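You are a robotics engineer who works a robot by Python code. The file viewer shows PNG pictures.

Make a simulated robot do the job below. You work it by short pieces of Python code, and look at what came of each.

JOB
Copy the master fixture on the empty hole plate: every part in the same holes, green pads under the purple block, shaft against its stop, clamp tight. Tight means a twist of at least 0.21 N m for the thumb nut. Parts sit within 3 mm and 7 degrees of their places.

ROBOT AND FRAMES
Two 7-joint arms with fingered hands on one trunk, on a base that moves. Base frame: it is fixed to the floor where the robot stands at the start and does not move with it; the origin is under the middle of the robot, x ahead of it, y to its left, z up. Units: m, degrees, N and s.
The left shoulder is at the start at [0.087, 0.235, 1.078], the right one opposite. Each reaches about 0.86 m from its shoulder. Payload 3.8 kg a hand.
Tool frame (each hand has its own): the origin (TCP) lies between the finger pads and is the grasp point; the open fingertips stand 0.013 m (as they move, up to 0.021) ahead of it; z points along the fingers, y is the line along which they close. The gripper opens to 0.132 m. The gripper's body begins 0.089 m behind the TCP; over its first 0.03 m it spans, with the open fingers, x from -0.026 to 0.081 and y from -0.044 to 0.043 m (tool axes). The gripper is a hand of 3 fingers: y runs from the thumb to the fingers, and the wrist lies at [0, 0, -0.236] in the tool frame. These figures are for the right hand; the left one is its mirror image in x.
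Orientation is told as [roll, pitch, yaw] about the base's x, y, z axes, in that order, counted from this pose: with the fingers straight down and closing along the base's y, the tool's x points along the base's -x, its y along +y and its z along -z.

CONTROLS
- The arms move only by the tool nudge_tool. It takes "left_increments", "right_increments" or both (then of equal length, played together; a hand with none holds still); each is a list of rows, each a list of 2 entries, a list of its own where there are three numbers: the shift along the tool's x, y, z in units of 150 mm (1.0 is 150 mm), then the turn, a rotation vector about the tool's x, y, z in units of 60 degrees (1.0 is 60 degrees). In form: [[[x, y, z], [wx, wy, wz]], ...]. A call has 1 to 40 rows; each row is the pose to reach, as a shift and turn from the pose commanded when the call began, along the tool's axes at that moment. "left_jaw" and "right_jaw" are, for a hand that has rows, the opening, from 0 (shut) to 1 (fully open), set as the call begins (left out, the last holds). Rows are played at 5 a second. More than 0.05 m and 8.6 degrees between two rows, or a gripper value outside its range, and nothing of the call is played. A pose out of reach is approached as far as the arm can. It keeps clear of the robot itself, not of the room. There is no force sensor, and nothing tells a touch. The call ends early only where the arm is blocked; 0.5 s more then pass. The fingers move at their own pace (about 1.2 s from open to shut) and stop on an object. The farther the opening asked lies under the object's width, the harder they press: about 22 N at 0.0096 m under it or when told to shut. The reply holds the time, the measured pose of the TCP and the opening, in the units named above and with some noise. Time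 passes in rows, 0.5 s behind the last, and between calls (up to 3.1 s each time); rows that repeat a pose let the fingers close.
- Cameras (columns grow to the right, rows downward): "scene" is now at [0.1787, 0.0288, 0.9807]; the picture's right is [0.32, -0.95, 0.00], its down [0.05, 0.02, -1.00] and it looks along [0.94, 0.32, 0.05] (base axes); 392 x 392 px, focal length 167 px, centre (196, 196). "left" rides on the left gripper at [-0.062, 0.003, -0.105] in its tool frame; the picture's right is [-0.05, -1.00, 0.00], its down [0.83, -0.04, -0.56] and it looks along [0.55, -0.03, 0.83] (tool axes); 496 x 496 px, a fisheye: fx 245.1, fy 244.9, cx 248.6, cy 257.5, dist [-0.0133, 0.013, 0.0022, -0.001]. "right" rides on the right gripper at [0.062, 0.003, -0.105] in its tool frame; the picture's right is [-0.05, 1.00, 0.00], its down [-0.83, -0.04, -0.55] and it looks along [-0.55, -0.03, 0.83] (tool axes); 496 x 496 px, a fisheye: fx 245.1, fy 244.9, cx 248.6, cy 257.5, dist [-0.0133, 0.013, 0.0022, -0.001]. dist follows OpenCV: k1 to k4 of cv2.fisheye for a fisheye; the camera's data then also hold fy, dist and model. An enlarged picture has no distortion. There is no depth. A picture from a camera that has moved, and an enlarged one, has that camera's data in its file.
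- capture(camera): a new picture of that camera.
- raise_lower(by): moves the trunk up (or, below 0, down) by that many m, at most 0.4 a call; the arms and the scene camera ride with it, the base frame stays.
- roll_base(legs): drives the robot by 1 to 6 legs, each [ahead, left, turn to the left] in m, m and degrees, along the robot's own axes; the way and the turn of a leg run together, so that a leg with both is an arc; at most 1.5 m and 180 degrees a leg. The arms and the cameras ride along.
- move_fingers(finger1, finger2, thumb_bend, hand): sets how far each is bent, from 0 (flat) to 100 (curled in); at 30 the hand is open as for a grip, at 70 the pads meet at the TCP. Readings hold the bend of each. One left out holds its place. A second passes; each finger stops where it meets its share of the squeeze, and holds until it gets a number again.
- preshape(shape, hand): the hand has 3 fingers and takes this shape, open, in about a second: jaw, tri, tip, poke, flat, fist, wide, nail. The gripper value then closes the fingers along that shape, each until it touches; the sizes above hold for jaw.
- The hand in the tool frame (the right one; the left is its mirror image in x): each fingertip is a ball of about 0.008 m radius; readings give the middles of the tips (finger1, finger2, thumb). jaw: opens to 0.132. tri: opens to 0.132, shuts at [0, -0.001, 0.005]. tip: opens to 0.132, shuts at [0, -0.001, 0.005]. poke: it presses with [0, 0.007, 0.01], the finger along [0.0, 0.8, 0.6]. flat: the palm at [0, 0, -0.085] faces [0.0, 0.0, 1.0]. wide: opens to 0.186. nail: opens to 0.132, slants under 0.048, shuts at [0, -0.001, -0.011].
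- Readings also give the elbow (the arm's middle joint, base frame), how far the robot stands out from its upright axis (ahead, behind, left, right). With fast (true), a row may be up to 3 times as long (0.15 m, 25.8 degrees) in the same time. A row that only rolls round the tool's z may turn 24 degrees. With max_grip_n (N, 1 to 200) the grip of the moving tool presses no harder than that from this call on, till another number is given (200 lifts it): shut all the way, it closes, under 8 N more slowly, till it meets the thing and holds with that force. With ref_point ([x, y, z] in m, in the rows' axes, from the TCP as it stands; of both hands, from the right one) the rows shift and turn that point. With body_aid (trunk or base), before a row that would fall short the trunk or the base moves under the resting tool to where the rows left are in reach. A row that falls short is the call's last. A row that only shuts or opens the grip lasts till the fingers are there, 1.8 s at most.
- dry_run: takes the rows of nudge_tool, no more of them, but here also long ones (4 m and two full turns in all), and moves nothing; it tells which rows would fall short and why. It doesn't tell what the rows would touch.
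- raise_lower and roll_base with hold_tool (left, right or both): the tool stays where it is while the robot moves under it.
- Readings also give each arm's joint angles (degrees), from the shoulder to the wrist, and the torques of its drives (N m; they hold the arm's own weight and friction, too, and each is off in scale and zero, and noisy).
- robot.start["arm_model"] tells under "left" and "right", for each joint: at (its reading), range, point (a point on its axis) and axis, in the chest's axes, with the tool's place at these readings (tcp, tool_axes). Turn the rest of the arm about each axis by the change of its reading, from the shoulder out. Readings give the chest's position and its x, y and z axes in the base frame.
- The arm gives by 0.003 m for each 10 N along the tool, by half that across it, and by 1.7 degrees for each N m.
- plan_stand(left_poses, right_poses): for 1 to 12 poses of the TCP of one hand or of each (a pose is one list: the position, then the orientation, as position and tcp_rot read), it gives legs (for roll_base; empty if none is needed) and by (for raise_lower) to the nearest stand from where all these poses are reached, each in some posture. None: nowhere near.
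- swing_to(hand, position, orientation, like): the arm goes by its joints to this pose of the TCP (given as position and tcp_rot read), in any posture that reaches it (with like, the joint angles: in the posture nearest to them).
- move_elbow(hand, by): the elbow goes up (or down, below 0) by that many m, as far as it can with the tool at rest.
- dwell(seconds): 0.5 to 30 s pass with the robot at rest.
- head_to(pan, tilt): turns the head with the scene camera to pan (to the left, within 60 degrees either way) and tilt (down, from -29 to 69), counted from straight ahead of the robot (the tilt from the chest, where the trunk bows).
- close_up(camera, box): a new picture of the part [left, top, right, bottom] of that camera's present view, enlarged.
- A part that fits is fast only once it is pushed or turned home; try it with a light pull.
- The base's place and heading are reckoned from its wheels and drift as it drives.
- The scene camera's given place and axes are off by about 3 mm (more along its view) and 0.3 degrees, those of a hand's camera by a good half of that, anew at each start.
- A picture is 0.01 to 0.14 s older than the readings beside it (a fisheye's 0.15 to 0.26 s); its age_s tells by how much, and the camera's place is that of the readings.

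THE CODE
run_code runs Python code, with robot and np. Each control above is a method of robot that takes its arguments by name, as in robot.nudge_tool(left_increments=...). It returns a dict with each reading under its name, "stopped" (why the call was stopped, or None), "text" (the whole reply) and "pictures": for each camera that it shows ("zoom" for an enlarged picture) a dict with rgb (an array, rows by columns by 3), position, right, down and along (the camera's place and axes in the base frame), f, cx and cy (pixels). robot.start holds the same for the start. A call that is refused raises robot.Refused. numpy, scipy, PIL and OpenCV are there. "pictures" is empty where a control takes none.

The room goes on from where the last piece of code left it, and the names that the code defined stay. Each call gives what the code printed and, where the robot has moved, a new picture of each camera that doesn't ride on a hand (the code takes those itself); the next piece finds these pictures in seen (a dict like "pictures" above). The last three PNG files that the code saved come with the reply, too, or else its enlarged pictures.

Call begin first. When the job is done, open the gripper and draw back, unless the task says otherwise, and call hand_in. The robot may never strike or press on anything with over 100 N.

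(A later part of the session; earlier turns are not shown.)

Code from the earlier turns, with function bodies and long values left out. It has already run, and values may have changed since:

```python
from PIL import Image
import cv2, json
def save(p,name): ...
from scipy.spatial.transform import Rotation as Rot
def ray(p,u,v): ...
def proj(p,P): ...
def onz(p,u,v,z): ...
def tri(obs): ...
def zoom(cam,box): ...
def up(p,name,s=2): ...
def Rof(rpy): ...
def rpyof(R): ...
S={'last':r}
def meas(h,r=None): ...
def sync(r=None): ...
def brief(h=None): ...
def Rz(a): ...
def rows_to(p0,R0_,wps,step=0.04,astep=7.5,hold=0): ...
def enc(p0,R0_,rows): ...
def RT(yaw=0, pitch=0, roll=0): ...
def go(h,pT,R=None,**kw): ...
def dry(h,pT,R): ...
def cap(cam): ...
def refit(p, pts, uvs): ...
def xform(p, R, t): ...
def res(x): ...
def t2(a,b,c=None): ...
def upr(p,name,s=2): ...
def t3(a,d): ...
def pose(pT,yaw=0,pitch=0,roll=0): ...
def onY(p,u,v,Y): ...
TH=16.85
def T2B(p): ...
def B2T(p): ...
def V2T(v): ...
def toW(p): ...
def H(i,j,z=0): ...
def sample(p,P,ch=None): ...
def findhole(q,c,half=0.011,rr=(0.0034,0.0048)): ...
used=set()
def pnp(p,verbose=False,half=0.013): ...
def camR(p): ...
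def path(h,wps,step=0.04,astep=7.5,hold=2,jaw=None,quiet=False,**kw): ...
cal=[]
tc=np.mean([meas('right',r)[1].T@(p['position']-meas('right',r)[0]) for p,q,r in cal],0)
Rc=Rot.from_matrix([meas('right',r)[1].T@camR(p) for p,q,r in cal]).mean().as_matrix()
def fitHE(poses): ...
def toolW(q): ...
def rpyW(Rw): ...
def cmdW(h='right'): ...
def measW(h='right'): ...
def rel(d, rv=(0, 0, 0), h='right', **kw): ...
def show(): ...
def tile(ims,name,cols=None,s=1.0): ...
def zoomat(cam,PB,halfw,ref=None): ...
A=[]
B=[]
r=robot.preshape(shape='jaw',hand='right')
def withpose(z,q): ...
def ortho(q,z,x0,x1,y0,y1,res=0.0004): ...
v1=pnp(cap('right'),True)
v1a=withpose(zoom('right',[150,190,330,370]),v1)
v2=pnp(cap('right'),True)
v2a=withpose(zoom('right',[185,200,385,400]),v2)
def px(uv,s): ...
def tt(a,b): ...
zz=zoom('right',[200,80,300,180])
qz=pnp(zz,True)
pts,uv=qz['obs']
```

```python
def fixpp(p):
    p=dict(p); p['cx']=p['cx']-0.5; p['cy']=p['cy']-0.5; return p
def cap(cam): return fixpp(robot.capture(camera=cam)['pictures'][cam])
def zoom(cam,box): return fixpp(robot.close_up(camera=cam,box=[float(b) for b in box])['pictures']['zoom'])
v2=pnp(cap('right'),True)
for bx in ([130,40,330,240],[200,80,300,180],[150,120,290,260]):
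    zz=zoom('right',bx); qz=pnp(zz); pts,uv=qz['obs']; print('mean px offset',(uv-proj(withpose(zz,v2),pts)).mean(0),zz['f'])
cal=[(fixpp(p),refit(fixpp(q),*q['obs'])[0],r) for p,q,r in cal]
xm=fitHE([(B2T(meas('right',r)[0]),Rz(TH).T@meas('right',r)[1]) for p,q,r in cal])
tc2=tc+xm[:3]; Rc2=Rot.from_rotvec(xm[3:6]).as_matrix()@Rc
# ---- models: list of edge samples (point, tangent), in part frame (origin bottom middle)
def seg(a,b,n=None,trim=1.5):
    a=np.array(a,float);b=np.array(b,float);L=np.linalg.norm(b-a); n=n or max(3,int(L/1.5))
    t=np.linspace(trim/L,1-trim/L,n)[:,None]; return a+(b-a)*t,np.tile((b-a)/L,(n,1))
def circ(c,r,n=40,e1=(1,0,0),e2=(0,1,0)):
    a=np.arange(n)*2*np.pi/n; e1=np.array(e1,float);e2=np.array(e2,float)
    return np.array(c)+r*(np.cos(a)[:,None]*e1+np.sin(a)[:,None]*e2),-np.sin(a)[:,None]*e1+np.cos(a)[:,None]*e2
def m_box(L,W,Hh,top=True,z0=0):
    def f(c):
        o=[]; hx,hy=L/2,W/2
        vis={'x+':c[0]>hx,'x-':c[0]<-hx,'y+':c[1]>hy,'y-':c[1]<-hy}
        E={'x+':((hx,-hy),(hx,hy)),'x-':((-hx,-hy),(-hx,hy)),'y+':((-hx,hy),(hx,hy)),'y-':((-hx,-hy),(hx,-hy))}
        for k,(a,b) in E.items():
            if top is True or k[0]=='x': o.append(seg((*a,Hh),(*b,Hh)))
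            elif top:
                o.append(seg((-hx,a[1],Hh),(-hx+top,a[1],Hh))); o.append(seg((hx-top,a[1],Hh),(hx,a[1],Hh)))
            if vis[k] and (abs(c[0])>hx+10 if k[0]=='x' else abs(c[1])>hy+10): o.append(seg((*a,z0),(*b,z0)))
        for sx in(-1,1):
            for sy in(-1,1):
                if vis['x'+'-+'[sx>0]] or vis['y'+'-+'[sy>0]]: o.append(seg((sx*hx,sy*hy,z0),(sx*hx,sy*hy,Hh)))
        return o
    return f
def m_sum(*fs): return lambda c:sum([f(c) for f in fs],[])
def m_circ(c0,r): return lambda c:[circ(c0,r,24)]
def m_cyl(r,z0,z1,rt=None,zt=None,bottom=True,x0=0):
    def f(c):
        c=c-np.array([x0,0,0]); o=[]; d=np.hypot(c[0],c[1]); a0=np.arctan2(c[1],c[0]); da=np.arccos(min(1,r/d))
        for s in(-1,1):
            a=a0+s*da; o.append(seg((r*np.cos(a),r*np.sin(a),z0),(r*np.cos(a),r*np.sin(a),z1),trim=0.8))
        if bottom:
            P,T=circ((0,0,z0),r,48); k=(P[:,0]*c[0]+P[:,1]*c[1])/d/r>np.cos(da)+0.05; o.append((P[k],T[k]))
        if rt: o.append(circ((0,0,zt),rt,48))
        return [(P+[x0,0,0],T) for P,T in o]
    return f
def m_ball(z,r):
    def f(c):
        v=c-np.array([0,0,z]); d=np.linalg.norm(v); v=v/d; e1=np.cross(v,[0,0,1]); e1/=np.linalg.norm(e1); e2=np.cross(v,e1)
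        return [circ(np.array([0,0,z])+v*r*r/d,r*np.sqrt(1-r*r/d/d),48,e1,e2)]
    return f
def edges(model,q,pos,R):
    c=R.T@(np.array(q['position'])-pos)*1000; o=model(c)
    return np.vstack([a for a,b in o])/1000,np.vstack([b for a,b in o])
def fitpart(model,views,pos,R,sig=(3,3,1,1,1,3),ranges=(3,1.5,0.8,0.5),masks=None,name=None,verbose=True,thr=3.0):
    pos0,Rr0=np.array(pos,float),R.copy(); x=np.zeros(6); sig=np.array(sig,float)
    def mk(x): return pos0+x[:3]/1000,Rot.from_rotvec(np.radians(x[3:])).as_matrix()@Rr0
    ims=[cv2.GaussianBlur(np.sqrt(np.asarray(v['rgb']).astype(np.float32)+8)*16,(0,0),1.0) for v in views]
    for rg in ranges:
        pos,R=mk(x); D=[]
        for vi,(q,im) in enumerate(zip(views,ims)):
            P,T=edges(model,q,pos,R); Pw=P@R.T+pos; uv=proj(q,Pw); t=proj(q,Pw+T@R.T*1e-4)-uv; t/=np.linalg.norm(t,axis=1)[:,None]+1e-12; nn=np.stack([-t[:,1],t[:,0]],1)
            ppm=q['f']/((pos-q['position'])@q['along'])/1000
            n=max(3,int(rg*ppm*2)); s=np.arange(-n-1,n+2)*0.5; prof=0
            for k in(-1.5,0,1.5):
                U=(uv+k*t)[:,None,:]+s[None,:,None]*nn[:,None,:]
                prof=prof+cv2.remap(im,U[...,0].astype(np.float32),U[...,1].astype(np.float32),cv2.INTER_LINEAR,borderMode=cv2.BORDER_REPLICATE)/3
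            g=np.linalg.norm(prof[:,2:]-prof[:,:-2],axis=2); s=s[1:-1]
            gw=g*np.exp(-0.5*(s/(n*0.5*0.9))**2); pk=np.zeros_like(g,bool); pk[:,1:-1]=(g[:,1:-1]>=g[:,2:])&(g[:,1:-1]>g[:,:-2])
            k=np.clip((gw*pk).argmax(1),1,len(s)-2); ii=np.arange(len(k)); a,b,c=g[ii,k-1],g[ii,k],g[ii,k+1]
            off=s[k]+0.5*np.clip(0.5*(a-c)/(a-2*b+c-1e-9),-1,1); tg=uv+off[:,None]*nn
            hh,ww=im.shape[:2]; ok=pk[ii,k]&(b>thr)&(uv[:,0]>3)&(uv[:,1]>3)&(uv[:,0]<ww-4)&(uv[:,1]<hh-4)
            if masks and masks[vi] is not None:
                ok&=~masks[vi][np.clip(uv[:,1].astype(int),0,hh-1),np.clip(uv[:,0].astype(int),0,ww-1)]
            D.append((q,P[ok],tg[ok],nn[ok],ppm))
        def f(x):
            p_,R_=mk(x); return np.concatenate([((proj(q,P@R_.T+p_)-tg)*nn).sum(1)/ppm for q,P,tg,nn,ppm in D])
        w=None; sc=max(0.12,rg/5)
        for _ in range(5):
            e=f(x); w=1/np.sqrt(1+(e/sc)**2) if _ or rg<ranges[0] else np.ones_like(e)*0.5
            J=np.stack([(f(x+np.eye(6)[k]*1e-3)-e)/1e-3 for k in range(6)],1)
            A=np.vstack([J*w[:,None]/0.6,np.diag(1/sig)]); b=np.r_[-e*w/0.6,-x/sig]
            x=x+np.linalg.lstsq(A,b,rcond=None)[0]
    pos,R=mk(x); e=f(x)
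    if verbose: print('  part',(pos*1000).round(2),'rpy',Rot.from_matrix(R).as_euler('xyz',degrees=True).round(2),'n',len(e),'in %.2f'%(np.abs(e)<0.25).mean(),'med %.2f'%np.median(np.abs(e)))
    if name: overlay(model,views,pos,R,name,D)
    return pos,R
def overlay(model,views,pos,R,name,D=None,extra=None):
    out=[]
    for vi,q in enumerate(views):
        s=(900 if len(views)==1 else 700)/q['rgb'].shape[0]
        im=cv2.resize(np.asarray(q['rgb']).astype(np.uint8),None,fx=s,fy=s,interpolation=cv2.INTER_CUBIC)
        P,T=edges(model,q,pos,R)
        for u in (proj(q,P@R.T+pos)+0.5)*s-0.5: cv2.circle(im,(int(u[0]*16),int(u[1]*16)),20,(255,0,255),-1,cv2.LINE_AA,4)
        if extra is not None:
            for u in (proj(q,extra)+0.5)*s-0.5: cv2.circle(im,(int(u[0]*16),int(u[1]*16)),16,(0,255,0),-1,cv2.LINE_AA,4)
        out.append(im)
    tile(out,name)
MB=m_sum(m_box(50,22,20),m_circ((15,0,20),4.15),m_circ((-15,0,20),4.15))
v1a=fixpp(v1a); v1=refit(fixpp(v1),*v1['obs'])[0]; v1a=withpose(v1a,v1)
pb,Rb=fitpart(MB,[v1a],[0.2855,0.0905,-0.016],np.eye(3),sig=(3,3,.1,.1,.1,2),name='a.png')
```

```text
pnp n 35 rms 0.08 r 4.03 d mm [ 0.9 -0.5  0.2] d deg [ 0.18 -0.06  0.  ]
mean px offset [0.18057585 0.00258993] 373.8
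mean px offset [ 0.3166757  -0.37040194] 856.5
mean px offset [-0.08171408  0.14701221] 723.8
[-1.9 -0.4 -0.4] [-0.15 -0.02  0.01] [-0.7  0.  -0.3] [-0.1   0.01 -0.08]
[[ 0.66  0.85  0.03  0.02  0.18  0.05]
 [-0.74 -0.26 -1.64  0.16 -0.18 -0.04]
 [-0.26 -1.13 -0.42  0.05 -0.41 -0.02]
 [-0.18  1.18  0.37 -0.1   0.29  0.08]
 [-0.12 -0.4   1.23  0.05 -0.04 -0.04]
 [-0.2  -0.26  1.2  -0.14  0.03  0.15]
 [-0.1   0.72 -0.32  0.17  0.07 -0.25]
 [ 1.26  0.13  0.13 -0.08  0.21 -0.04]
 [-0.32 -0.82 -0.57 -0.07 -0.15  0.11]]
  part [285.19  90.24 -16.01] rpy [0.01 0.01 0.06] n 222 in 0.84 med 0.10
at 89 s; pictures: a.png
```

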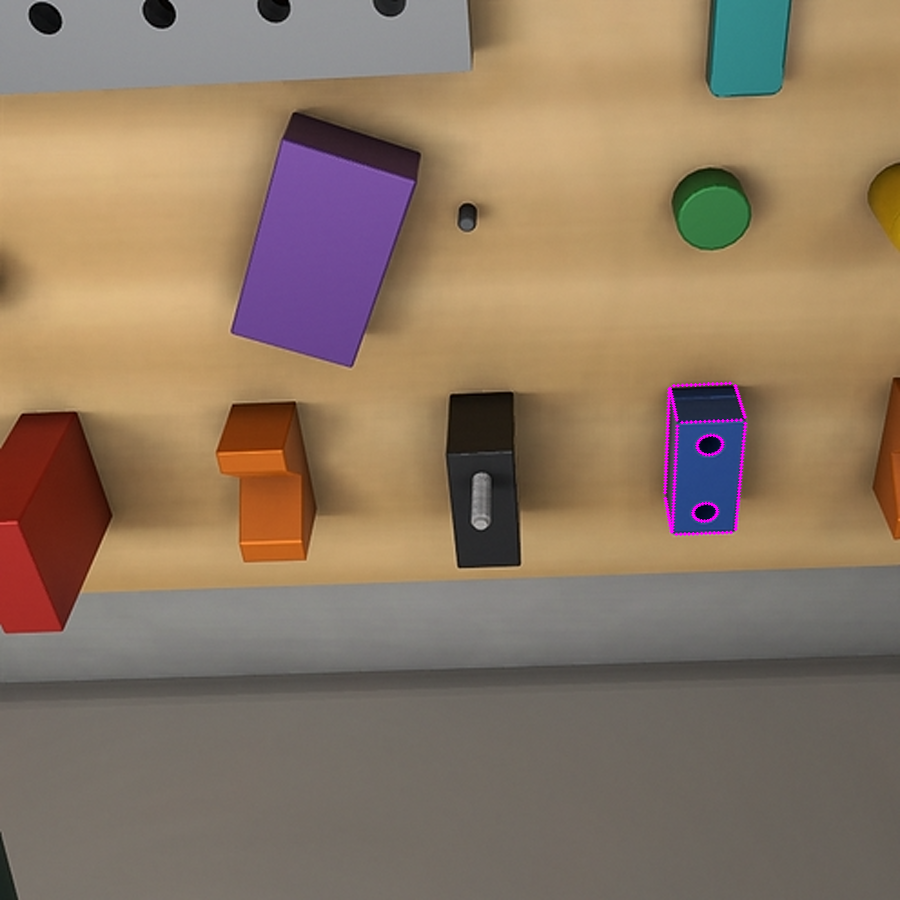

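```python
def fromread(p):
    # right camera pose in W from the readings and the fitted mount
    pw,Rw=measW(); q=dict(p); q['position']=pw+Rw@tc2; R=Rw@Rc2
    q['right'],q['down'],q['along']=R[:,0],R[:,1],R[:,2]; return q
def toB(q):
    p=dict(q); p['position']=T2B(q['position'])
    for k in('right','down','along'): p[k]=Rz(TH)@q[k]
    return p
def look(usepnp=True,verbose=False):
    q=fromread(cap('right')); q['n']=0
    if usepnp:
        q2=pnp(toB(q),verbose,half=0.011)
        if q2 is not None and len(q2['obs'][0])>=5 and q2['rms']<0.25: q=q2; q['n']=len(q2['obs'][0])
        else: print('  (no grid fit)')
    return q
def zoomW(q,c,halfw,cam='right'):
    return withpose(zoomat(cam,np.asarray(c,float),halfw,ref=q),q)
def handspheres(tips=None):
    tips=np.array(S['last']['right_fingertips']) if tips is None else tips; o=[]
    for k,t in enumerate(tips):
        sg=1 if k<2 else -1; ch=[t,t+[0,sg*0.016,-0.0195],t+[0,sg*0.032,-0.046],np.array([t[0],sg*0.034,-0.09])]; rr=[0.008,0.0098,0.0115,0.0115]
        if S['last']['right_shape']=='nail': ch[1]=t+[0,sg*0.025,-0.005]; ch[2]=t+[0,sg*0.04,-0.032]
        for a,b,ra,rb in zip(ch,ch[1:],rr,rr[1:]):
            for u in np.linspace(0,1,8): o.append((*(a+(b-a)*u),ra+(rb-ra)*u))
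    return np.array(o)
def fmask(v,tool,margin=0.002):
    m=np.zeros(v['rgb'].shape[:2],np.uint8); pw,Rw=tool
    for s in handspheres():
        c=pw+Rw@s[:3]; P,_=m_ball(0,(s[3]+margin)*1000)((v['position']-c)*1000)[0]
        if (c-v['position'])@v['along']<0.025: continue
        cv2.fillConvexPoly(m,np.clip(proj(v,c+P/1000),-3000,3000).astype(np.int32),1)
    return m>0
G={}   # the part in work: model, pose in W, pose in the tool
def see(usepnp=True,sig=(3,3,1,.3,.3,3),name='a.png',held=False,ranges=(3,1.5,0.8,0.5),halfw=None,q=None,verbose=True):
    q=q or look(usepnp); tool=toolW(q)
    if held: pos,R=tool[0]+tool[1]@G['t'],tool[1]@G['Rt']
    else: pos,R=G['pos'],G['R']
    z=zoomW(q,pos+R@G['mid'],halfw or G['hw'])
    pos,R=fitpart(G['model'],[z],pos,R,sig=sig,masks=[fmask(z,tool)],name=name,ranges=ranges,verbose=verbose)
    G.update(pos=pos,R=R,t=tool[1].T@(pos-tool[0]),Rt=tool[1].T@R,tool=tool,q=q,z=z)
    if verbose: print('  tool',(tool[0]*1000).round(1),rpyW(tool[1]).round(2),'grid n',q['n'],' tool-part mm',((tool[0]-pos)*1000).round(1))
    return pos,R
def newpart(model,pos,yaw,h,hw):
    G.clear(); G.update(model=model,pos=np.array(pos,float)/1000,R=Rz(yaw),mid=np.array([0,0,h/2000]),hw=hw/1000,h=h)
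def gomm(p,yaw=None,**kw): return go('right',np.array(p,float)/1000,None if yaw is None else RT(yaw),**kw)
def center(off,**kw):
    # bring the tool to part + off (mm, W axes), from the last look
    d=(G['pos']-G['tool'][0])*1000+off; return rel(d,**kw)
newpart(MB,[285,90,-16],0,20,42)
gomm([285,90,90],0,jaw=0.04/0.132)
gomm([285,90,30]); brief('right')
see(False,sig=(4,4,3,.3,.3,2),ranges=(5,3,1.5,.8,.5))
```

```text
right W [285.8  89.3  89.2] err [ 0.8 -0.7 -0.8] deg [ 0.  -0.1  0.1] open 0.0367
right W [285.9  89.9  29.7] err [ 0.9 -0.1 -0.3] deg [-0.1 -0.1  0.1] open 0.0399
right [0.8511, 0.2076, 0.9059] [-0.1, -0.1, 17.0] open 0.0399 q [123.4, 37.3, -85.5, 59.5, 103.1, -88.7, -42.0] elb [0.6988, -0.0473, 1.143]
base [0.2364, 0.0846, 16.2] chest [0.2747, 0.0978, 1.0763] t 91.7 stopped None
  part [285.87  90.88 -17.06] rpy [-0.01  0.    0.35] n 171 in 0.84 med 0.06
  tool [285.9  89.9  29.7] [-0.1  -0.1   0.15] grid n 0  tool-part mm [ 0.  -1.  46.8]
at 92 s; pictures: scene, a.png
```

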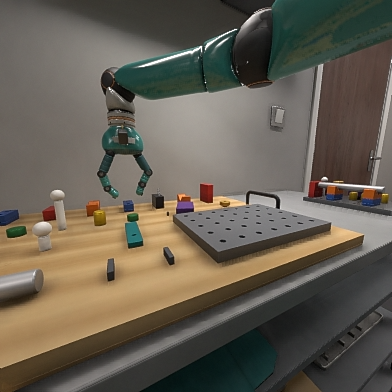

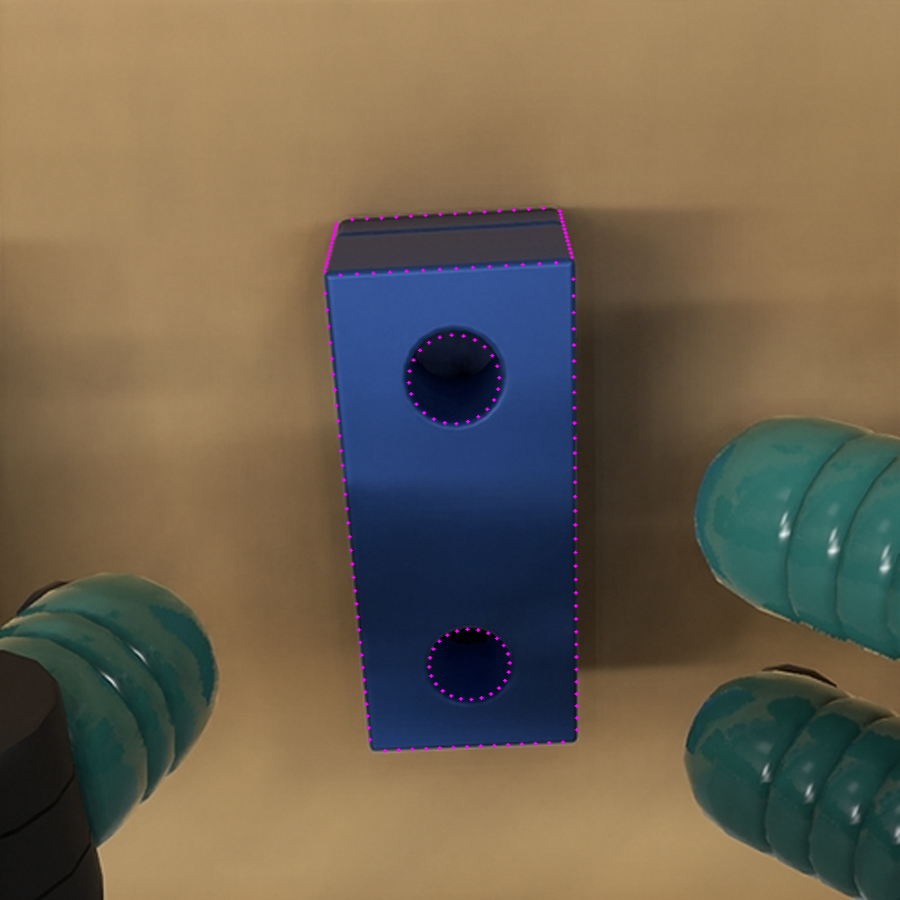

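```python
MB=m_box(50,22,20); G['model']=MB
center([0,-0.5,17.5],step=0.012)
see(False,sig=(3,3,2,.3,.3,2),name=None)
center([0,-0.5,17.5]); rel((0,0,0),jaw=0,hold=5); print(S['last']['right_fingertips'])
see(False,sig=(3,3,2,.5,.5,2),name='a.png'); Rt0=G['Rt'].copy(); t0=G['t'].copy()
rel((0,0,8),step=0.003); print(S['last']['right_joint torques'])
see(False,held=True,sig=(2,2,4,2,2,2),name=None,ranges=(6,3,1.5,.8,.5))
rel((0,0,22),step=0.005)
see(False,held=True,sig=(2,2,2,2,2,2),name='b.png')
up(zoomat('scene',T2B(G['pos']),0.045),'c.png',2)
```

```text
right W [285.2  91.3  -0.1] err [ 0.2  0.9 -0.8] deg [ 0.  -0.1  0.1] open 0.0399
  part [285.85  90.9  -17.72] rpy [-0.01 -0.01  0.3 ] n 132 in 0.95 med 0.05
  tool [285.2  91.3  -0.1] [-0.   -0.1   0.15] grid n 0  tool-part mm [-0.7  0.4 17.6]
right W [286.6  88.3   2.6] err [ 0.9 -1.2  2. ] deg [ 0.  -0.1  0.1] open 0.0399
right W [286.6  88.3   2.4] err [ 0.9 -1.2  1.8] deg [ 0.  -0.1  0.1] open 0.0183
[[0.012, 0.0161, 0.0051], [-0.0122, 0.0156, 0.0047], [-0.0002, -0.0178, 0.0028]]
  part [286.09  88.85 -14.62] rpy [-0.06  0.02  0.27] n 90 in 1.00 med 0.05
  tool [286.6  88.3   2.4] [-0.   -0.1   0.15] grid n 0  tool-part mm [ 0.5 -0.5 17. ]
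right W [285.6  89.3   9.2] err [-0.  -0.2  0.6] deg [ 0.  -0.1  0.1] open 0.0183
[17.77, 4.2, 4.91, -1.17, 0.09, 0.08, -0.02]
  part [285.19  89.75  -7.71] rpy [-0.49 -0.08  0.23] n 91 in 0.98 med 0.03
  tool [285.6  89.3   9.2] [-0.   -0.1   0.15] grid n 0  tool-part mm [ 0.4 -0.4 16.9]
right W [284.2  90.1  33.2] err [-1.4  0.5  2.6] deg [ 0.  -0.1  0.1] open 0.0183
  part [283.83  90.35  16.13] rpy [-0.86 -0.16  0.25] n 95 in 0.97 med 0.04
  tool [284.2  90.1  33.2] [-0.   -0.1   0.15] grid n 0  tool-part mm [ 0.4 -0.3 17.1]
at 99 s; pictures: scene, a.png, b.png, c.png
```

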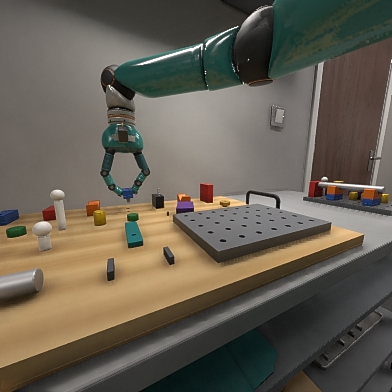

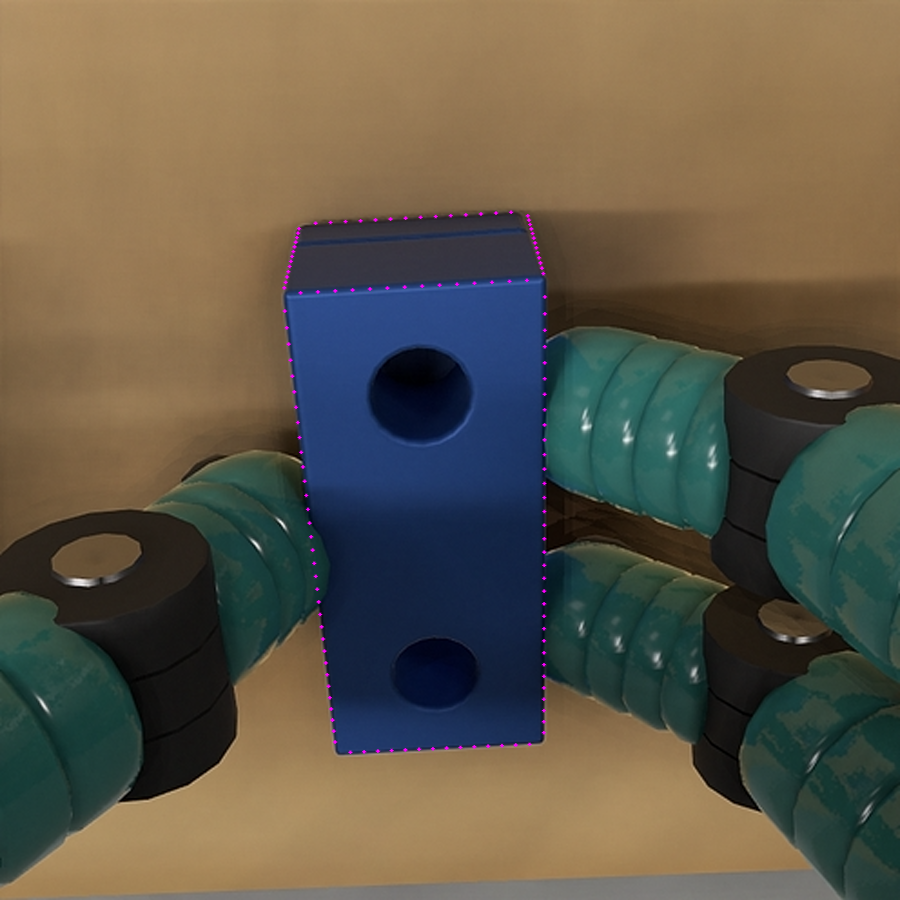

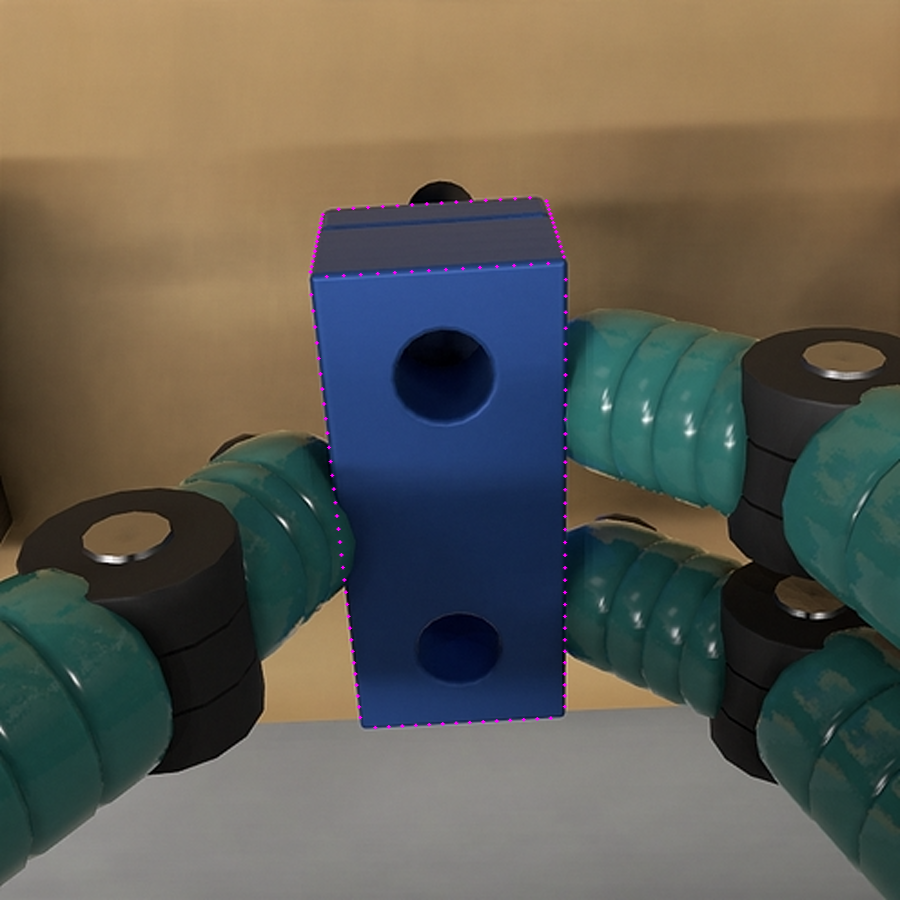

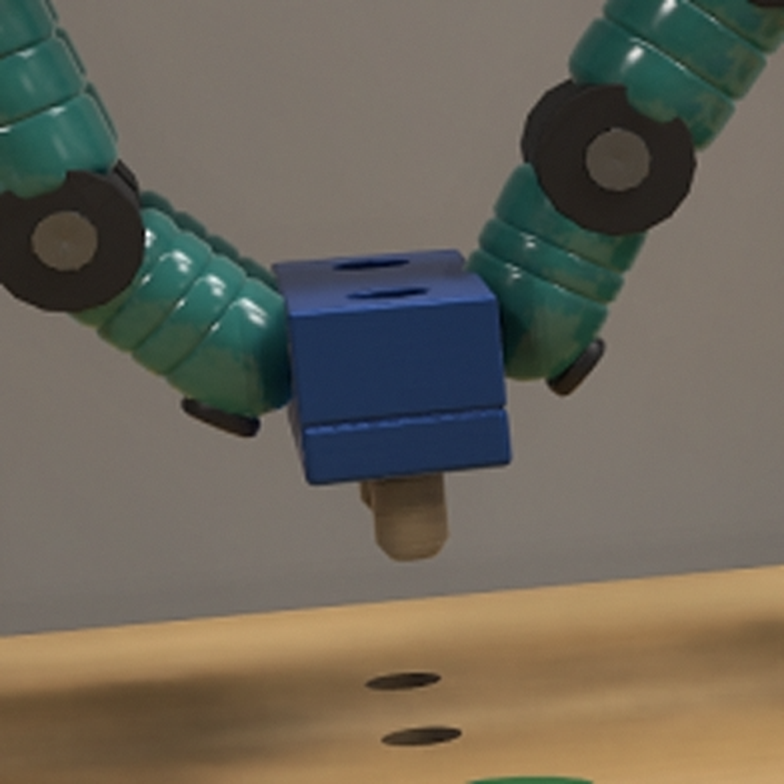

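```python
def align(tgt,yaw,n=4,tol=0.35,ztol=1.0,atol=0.5,sym=False,name='a.png',ref=(0,0,-10),gain=1.0,sig=(1.5,1.5,1.5,1.5,1.5,1.5)):
    # bring the held part's bottom middle to tgt (mm), upright, at yaw; the point ref (peg tip) counts
    tgt=np.array(tgt,float); ref=np.array(ref,float)
    for k in range(n+1):
        see(True,held=True,sig=sig,name=name,ranges=(2,1,.6,.4),verbose=False)
        R=G['R']
        if sym:
            a=np.cross(R[:,2],[0,0,1]); dR=Rot.from_rotvec(a)
        else: dR=Rot.from_matrix(Rz(yaw)@R.T)
        rv=np.degrees(dR.as_rotvec()); pt=G['pos']*1000+R@ref; e=tgt+Rz(yaw)@ref-pt
        print(' it',k,'err mm',e.round(2),'deg',rv.round(2),'grid',G['q']['n'])
        if (np.hypot(*e[:2])<tol and abs(e[2])<ztol and np.abs(rv).max()<atol) or k==n or G['q']['n']==0: break
        if np.abs(rv).max()<atol: rv=rv*0; dR=Rot.identity()
        arm=G['tool'][0]*1000-pt
        g=gain if np.linalg.norm(e[:2])>1.2 else 0.75
        rel(e*g+dR.apply(arm)-arm,rv,quiet=True,step=0.01)
    return e
def headview(c,halfw=0.045):
    return zoomat('scene',T2B(np.array(c,float)/1000),halfw)
gomm([285,90,70]); gomm([105,-30,70]); gomm([105,-30,36])
align([105,-30,13],0)
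up(headview([105,-30,12]),'b.png',2)
```

```text
right W [283.3  89.8  71.9] err [-1.7 -0.2  1.9] deg [ 0.  -0.1  0.1] open 0.0183
right W [103.8 -28.6  69.9] err [-1.2  1.4 -0.1] deg [ 0.  -0.1  0.1] open 0.019
right W [105.1 -29.7  37.9] err [0.1 0.3 1.9] deg [ 0.  -0.1  0.1] open 0.019
 it 0 err mm [ 0.81  0.45 -7.08] deg [ 1.12 -1.16  0.19] grid 31
 it 1 err mm [-0.07 -0.11 -2.04] deg [ 0.1  -0.2   0.15] grid 30
 it 2 err mm [-0.04  0.12 -0.65] deg [ 0.28 -0.2   0.26] grid 30
at 104 s; pictures: scene, a.png, b.png
```

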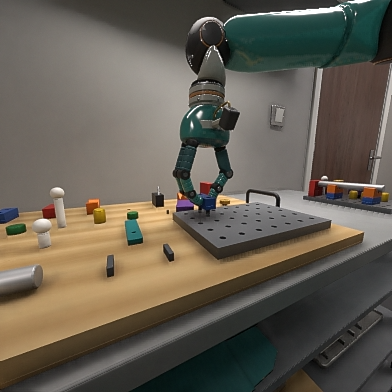

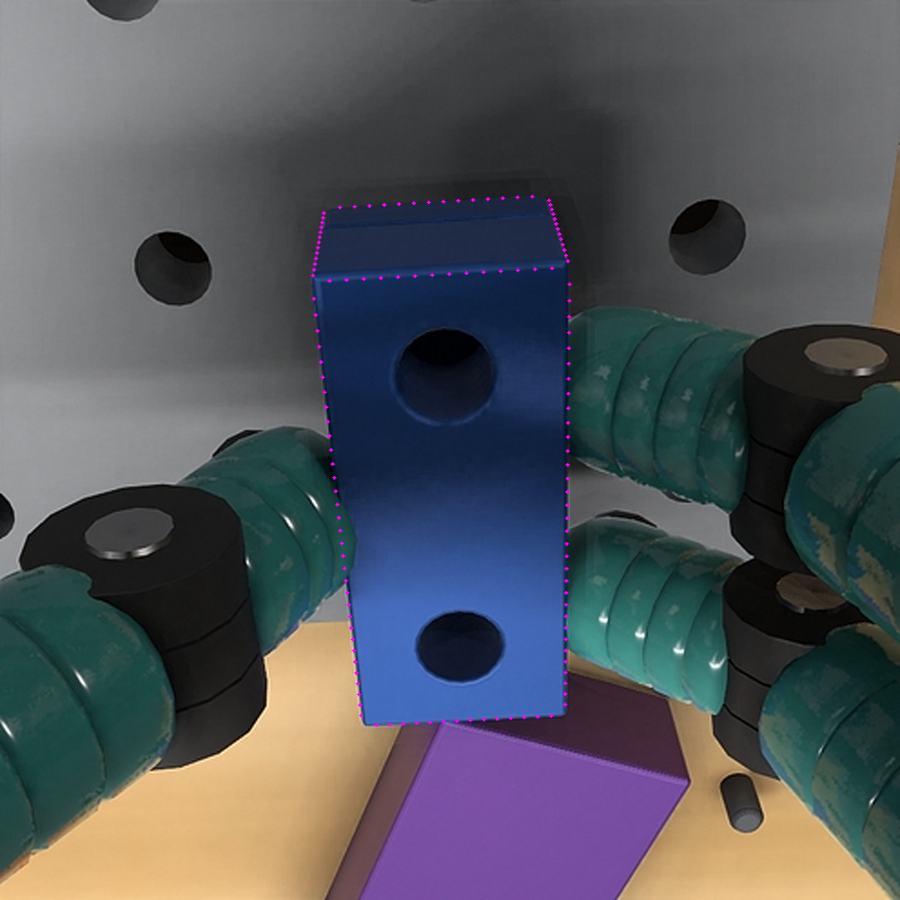

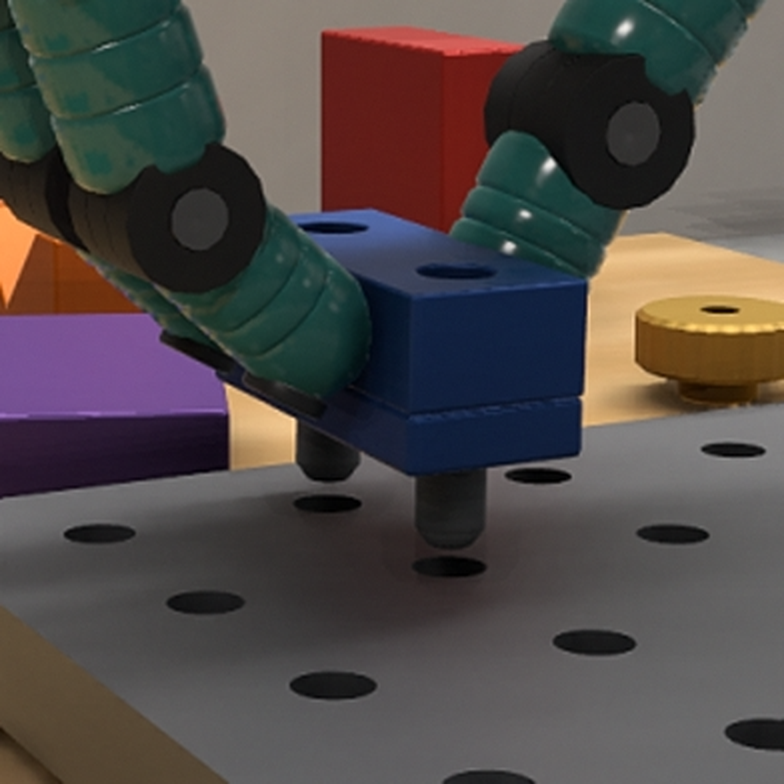

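```python
def state(tgt,yaw=0,name=None,sig=(1.5,1.5,2,2,2,2),ranges=(3,1.5,.7,.4)):
    see(True,held=True,sig=sig,name=name,ranges=ranges,verbose=False)
    print('  part-tgt',(G['pos']*1000-tgt).round(2),'rpy',Rot.from_matrix(G['R']@Rz(yaw).T).as_euler('xyz',degrees=True).round(1),'tool-part',((G['tool'][0]-G['pos'])*1000).round(1),'tool-cmd',((G['tool'][0]-cmdW()[0])*1000).round(1),'grid',G['q']['n'],'tq',S['last']['right_joint torques'][:4])
    return G['pos']*1000-tgt
tgt=np.array([105,-30,0])
state(tgt)
for dz in (-5,-4,-3,-2):
    rel((0,0,dz),step=0.002,quiet=True); e=state(tgt)
up(headview([105,-30,12]),'b.png',2)
```

```text
part-tgt [ 0.09 -0.08 13.62] rpy [-0.3  0.2 -0.3] tool-part [ 0.2 -0.2 16.5] tool-cmd [ 0.3 -0.   1. ] grid 30 tq [10.94, 2.11, 5.6, -0.86]
  part-tgt [-0.63  0.05  9.44] rpy [ 0.2  0.2 -0.2] tool-part [ 0.3 -0.1 16.5] tool-cmd [-0.4  0.3  1.7] grid 30 tq [11.31, 1.71, 5.64, -1.37]
  part-tgt [-0.18  0.03  6.69] rpy [ 0.2  0.2 -0.2] tool-part [ 0.3 -0.  16.4] tool-cmd [0.1 0.3 3. ] grid 30 tq [11.2, 2.2, 5.38, -1.38]
  part-tgt [-0.09  0.13  2.71] rpy [ 0.3 -0.4 -0.2] tool-part [-0.   0.  16.4] tool-cmd [-0.1  0.4  2. ] grid 28 tq [11.48, 1.37, 5.57, -0.28]
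  part-tgt [-0.11 -0.01  1.24] rpy [ 0.5 -1.1 -0.2] tool-part [-0.3 -0.  16.3] tool-cmd [-0.4  0.2  2.4] grid 27 tq [10.75, 2.21, 5.12, -0.23]
at 107 s; pictures: scene, b.png
```

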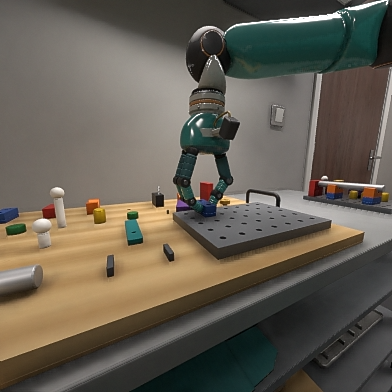

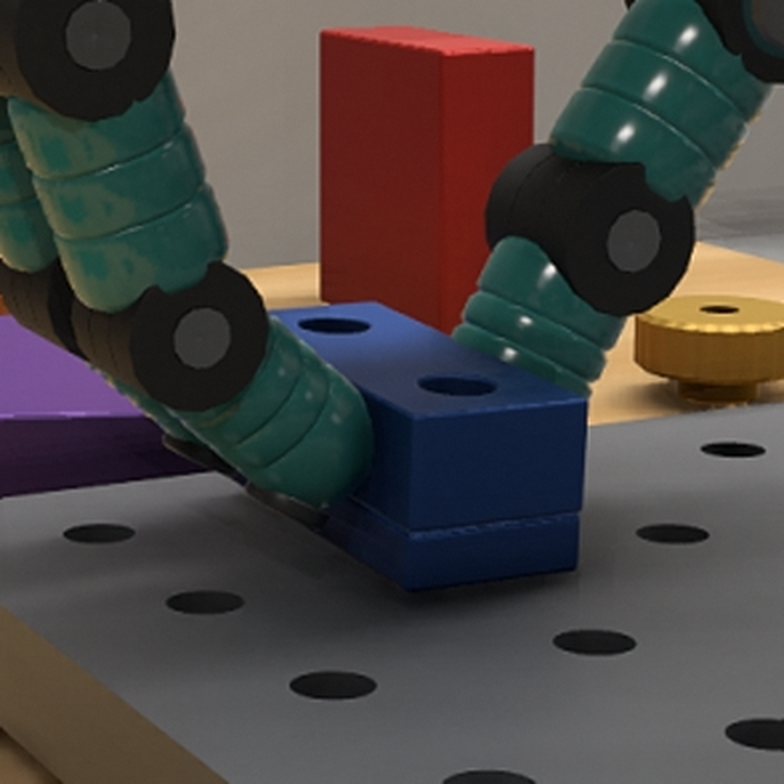

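```python
for dz in (-2,-2,-1.5):
    rel((0,0,dz),step=0.002,quiet=True); e=state(tgt)
hv=headview([105,-30,12])
print('pull')
for dz in (3,1.5,1,1):
    rel((0,0,dz),step=0.002,quiet=True); e=state(tgt)
tile([hv,headview([105,-30,12])],'b.png',s=1.6)
```

```text
part-tgt [ 0.08  0.13 -0.21] rpy [ 0.5  0.2 -0.1] tool-part [ 0.  -0.1 16.4] tool-cmd [0.1 0.3 3. ] grid 27 tq [10.22, 1.38, 4.48, -0.2]
  part-tgt [ 0.08  0.11 -0.72] rpy [ 0.1  1.1 -0.1] tool-part [ 0.3  0.  16.1] tool-cmd [0.4 0.4 4.2] grid 27 tq [10.18, 1.4, 3.49, -0.07]
  part-tgt [ 0.05  0.09 -0.7 ] rpy [-0.   1.2 -0.1] tool-part [ 0.4  0.1 15.9] tool-cmd [0.5 0.5 5.5] grid 27 tq [8.75, 1.45, 3.58, -0.33]
pull
  part-tgt [-0.   -0.1  -0.59] rpy [ 0.1  1.2 -0.1] tool-part [ 0.3  0.  16.1] tool-cmd [0.3 0.2 2.9] grid 27 tq [10.04, 3.35, 4.39, 0.0]
  part-tgt [-0.   -0.12 -0.34] rpy [ 0.4  0.9 -0.2] tool-part [ 0.2 -0.  16.2] tool-cmd [0.2 0.1 1.7] grid 27 tq [10.83, 2.4, 4.83, 0.23]
  part-tgt [ 0.02 -0.07 -0.35] rpy [ 0.5  0.9 -0.2] tool-part [ 0.1 -0.1 16.3] tool-cmd [0.1 0.1 0.7] grid 27 tq [10.58, 2.87, 4.8, 0.17]
  part-tgt [-0.01  0.03  0.15] rpy [ 0.4 -0.2 -0.1] tool-part [-0.1  0.  16.4] tool-cmd [-0.1  0.3  0.4] grid 27 tq [11.41, 2.36, 5.41, -0.06]
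at 112 s; pictures: scene, b.png
```

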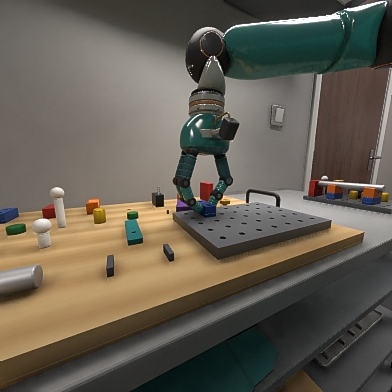

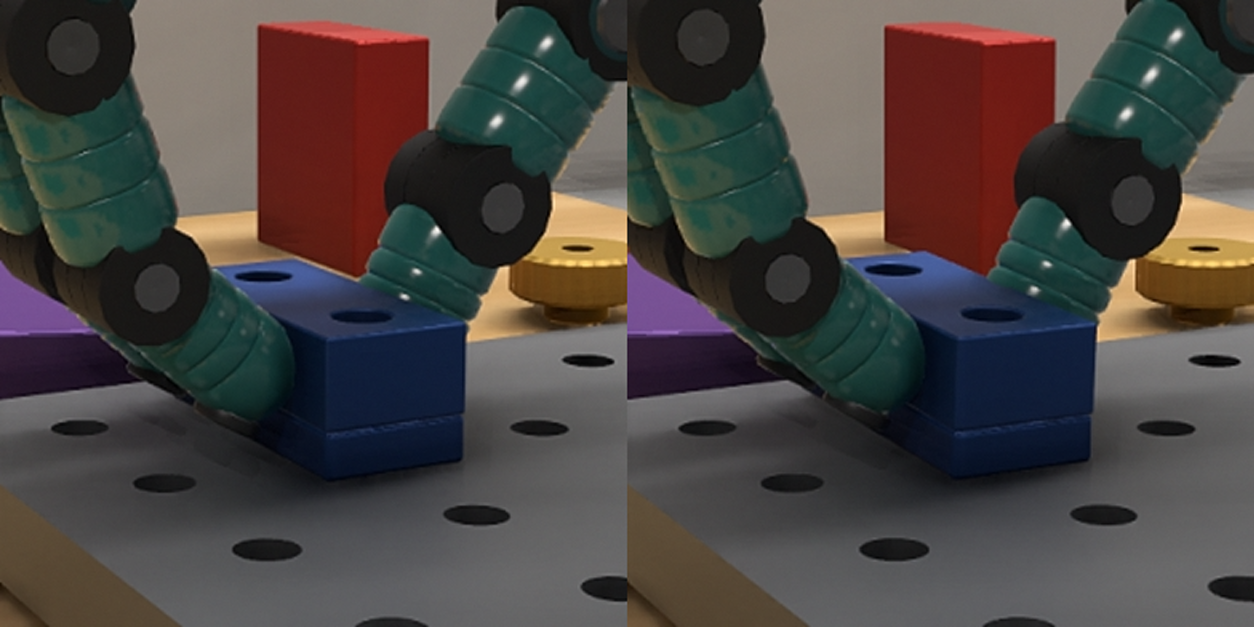

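```python
rel((0,0,2),step=0.002,quiet=True); e=state(tgt)
for dz in (-4,-3,-3):
    rel((0,0,dz),step=0.002,quiet=True); e=state(tgt)
hv=headview([105,-30,12])
rel((0,0,3),step=0.002,quiet=True); e=state(tgt)
rel((0,0,0),jaw=0.034/0.132,hold=4); 
see(True,sig=(1.5,1.5,2,2,2,2),name=None)
rel((0,0,30),step=0.01)
see(True,sig=(1.5,1.5,2,2,2,2),name='a.png')
tile([hv,headview([105,-30,12])],'b.png',s=1.6)
used|={(1,3),(1,4)}
```

```text
part-tgt [-0.19 -0.6   2.79] rpy [ 0.9 -1.1 -0.3] tool-part [-0.2 -0.1 16.5] tool-cmd [-0.4 -0.4  1.1] grid 27 tq [11.72, 2.58, 5.39, -0.98]
  part-tgt [ 0.11 -0.39 -0.1 ] rpy [ 1.   0.2 -0.1] tool-part [ 0.1 -0.1 16.5] tool-cmd [ 0.2 -0.2  2.2] grid 27 tq [10.88, 2.16, 5.74, -0.89]
  part-tgt [ 0.37 -0.26 -1.05] rpy [ 0.6 -0.3  0. ] tool-part [ 0.1 -0.  16.4] tool-cmd [ 0.4 -0.   4.2] grid 27 tq [9.94, 1.95, 3.74, -0.5]
  part-tgt [ 0.38 -0.23 -1.12] rpy [ 0.4 -0.4  0.1] tool-part [ 0.  0. 16.] tool-cmd [0.4 0.1 6.7] grid 27 tq [7.87, 1.68, 2.26, 0.36]
  part-tgt [ 0.39 -0.24 -1.08] rpy [ 0.3 -0.3 -0. ] tool-part [ 0.1 -0.2 16.1] tool-cmd [ 0.5 -0.2  3.8] grid 27 tq [8.83, 1.92, 3.92, -0.61]
right W [104.6 -31.4  13.6] err [-0.5 -1.1  2.4] deg [-0.2  0.1 -0.1] open 0.0341
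  part [105.18 -30.27  -0.74] rpy [0.02 1.04 0.04] n 134 in 1.00 med 0.03
  tool [105.1 -30.7  12.6] [ 0.87 -1.05 -0.06] grid n 27  tool-part mm [-0.1 -0.4 13.3]
right W [104.9 -31.2  42.2] err [-0.1 -0.9  1. ] deg [-0.2  0.3 -0.1] open 0.0347
  part [105.26 -30.26  -1.02] rpy [ 0.08  0.08 -0.04] n 134 in 0.97 med 0.05
  tool [104.6 -30.3  43.4] [ 1.   -1.11 -0.05] grid n 30  tool-part mm [-0.6 -0.  44.5]
at 120 s; pictures: scene, a.png, b.png
```

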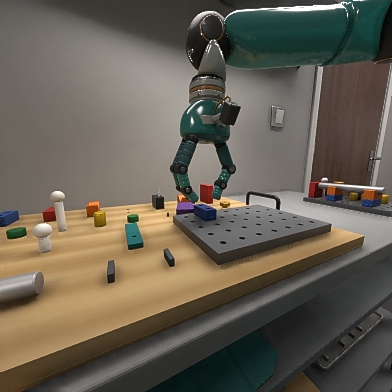

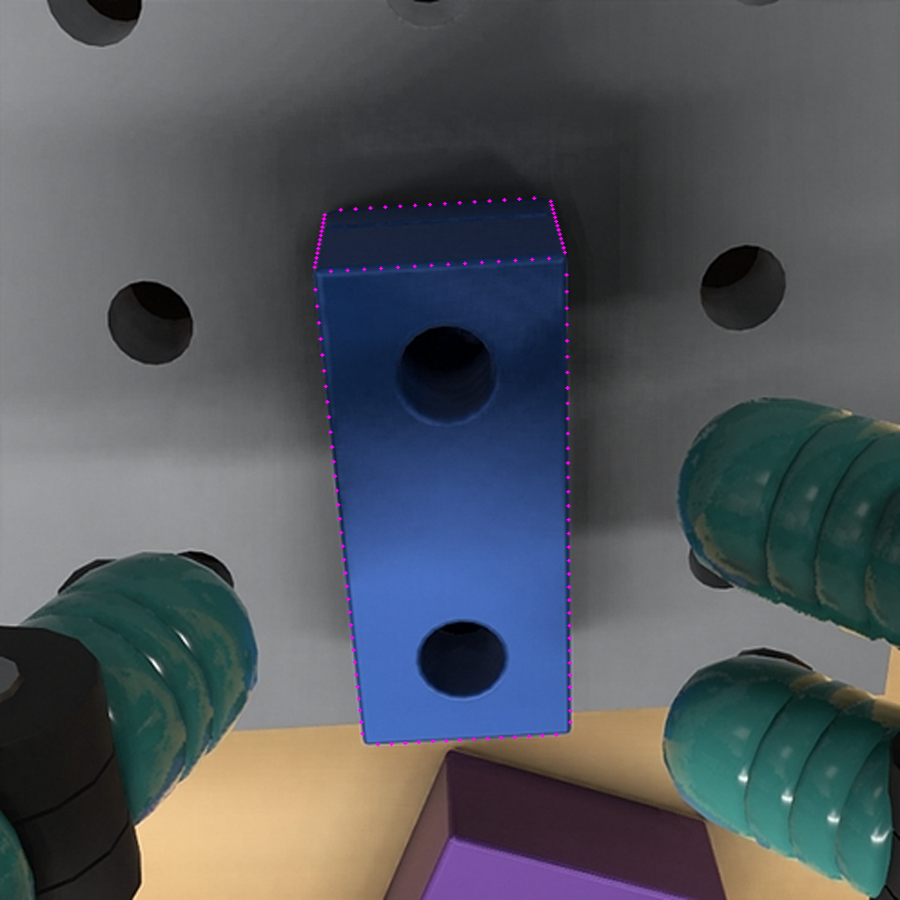

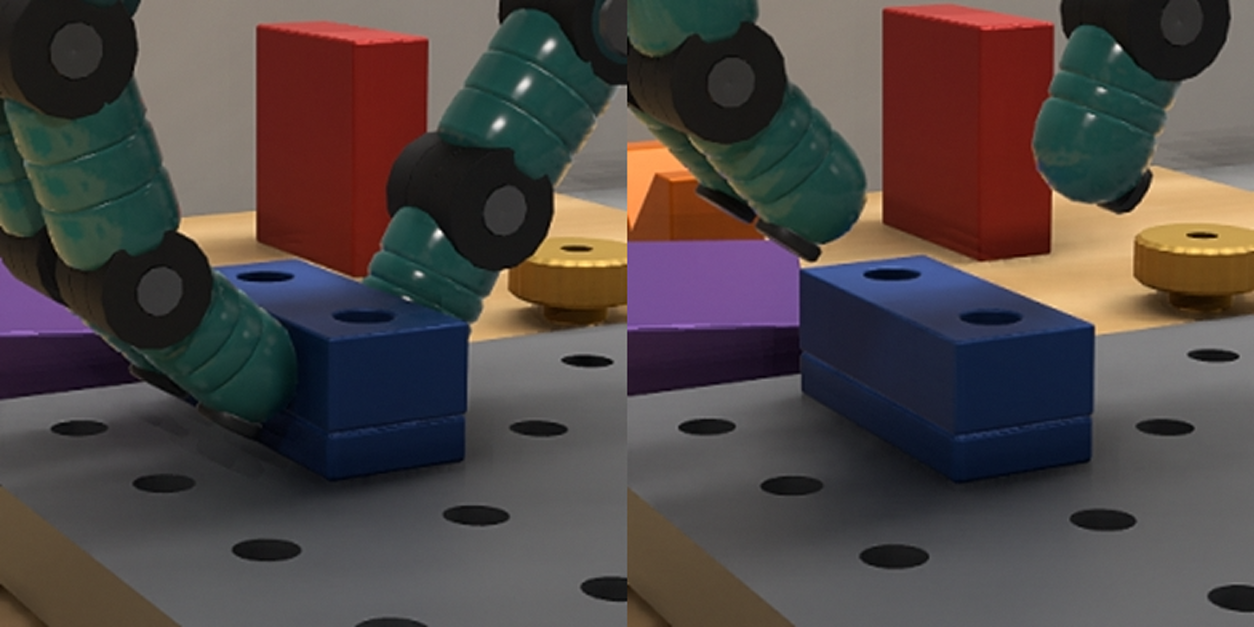

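```python
MP=m_cyl(11,0,11.5,10.7,12)
newpart(MP,[190,90,-16],0,12,25)
gomm([105,-30,80],0); gomm([190,88,80],0,jaw=0.036/0.132); gomm([190,88,25])
see(False,sig=(4,4,2,.3,.3,.01),ranges=(5,3,1.5,.8,.5))
```

```text
right W [104.6 -31.2  82.2] err [-0.4 -1.2  2.2] deg [ 0.  -0.1  0. ] open 0.0347
right W [188.6  90.8  83.6] err [-1.4  2.8  3.6] deg [ 0.  -0.1  0. ] open 0.0351
right W [189.   88.8  26.7] err [-1.   0.8  1.7] deg [ 0.  -0.1  0.1] open 0.0351
  part [190.11  88.32 -16.7 ] rpy [0.02 0.01 0.  ] n 82 in 1.00 med 0.06
  tool [189.   88.8  26.7] [-0.   -0.1   0.15] grid n 0  tool-part mm [-1.1  0.5 43.4]
at 123 s; pictures: scene, a.png
```

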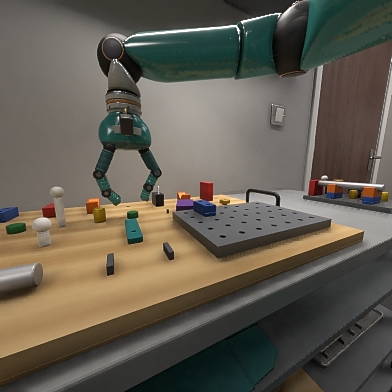

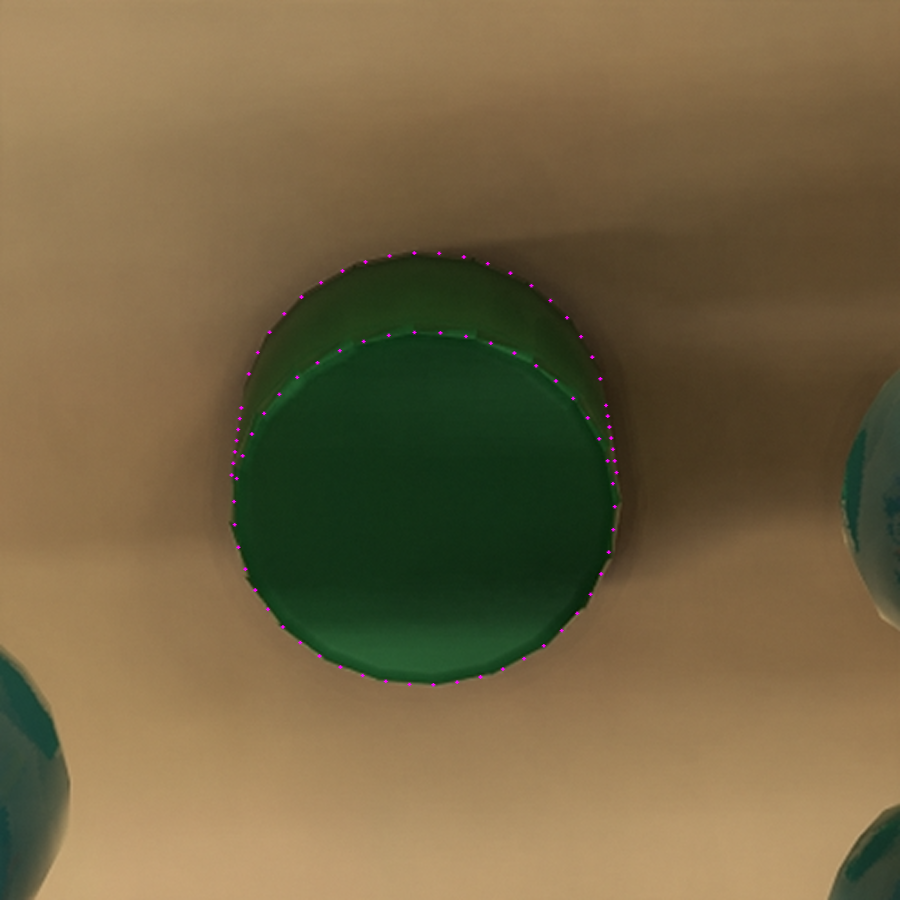

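```python
see(True,sig=(3,3,3,.1,.1,.01),name=None)
def approach(off,n=3,tol=0.7,usepnp=False,sig=(3,3,1.5,.2,.2,1),name=None):
    for k in range(n):
        center(off,step=0.012,quiet=True)
        see(usepnp,sig=sig,name=name,verbose=False)
        e=(G['tool'][0]-G['pos'])*1000-off; print('  approach err',e.round(1),'grid',G['q']['n'])
        if np.abs(e).max()<tol: break
approach([0,-2.5,17.5],n=1)
up(headview([190,90,-8],0.035),'b.png',2)
```

```text
(no grid fit)
  part [190.19  88.33 -16.89] rpy [0.02 0.01 0.  ] n 82 in 0.99 med 0.06
  tool [189.   88.8  26.7] [-0.   -0.1   0.15] grid n 0  tool-part mm [-1.2  0.5 43.6]
  approach err [-0.7  0.4  0. ] grid 0
at 124 s; pictures: scene, b.png
```

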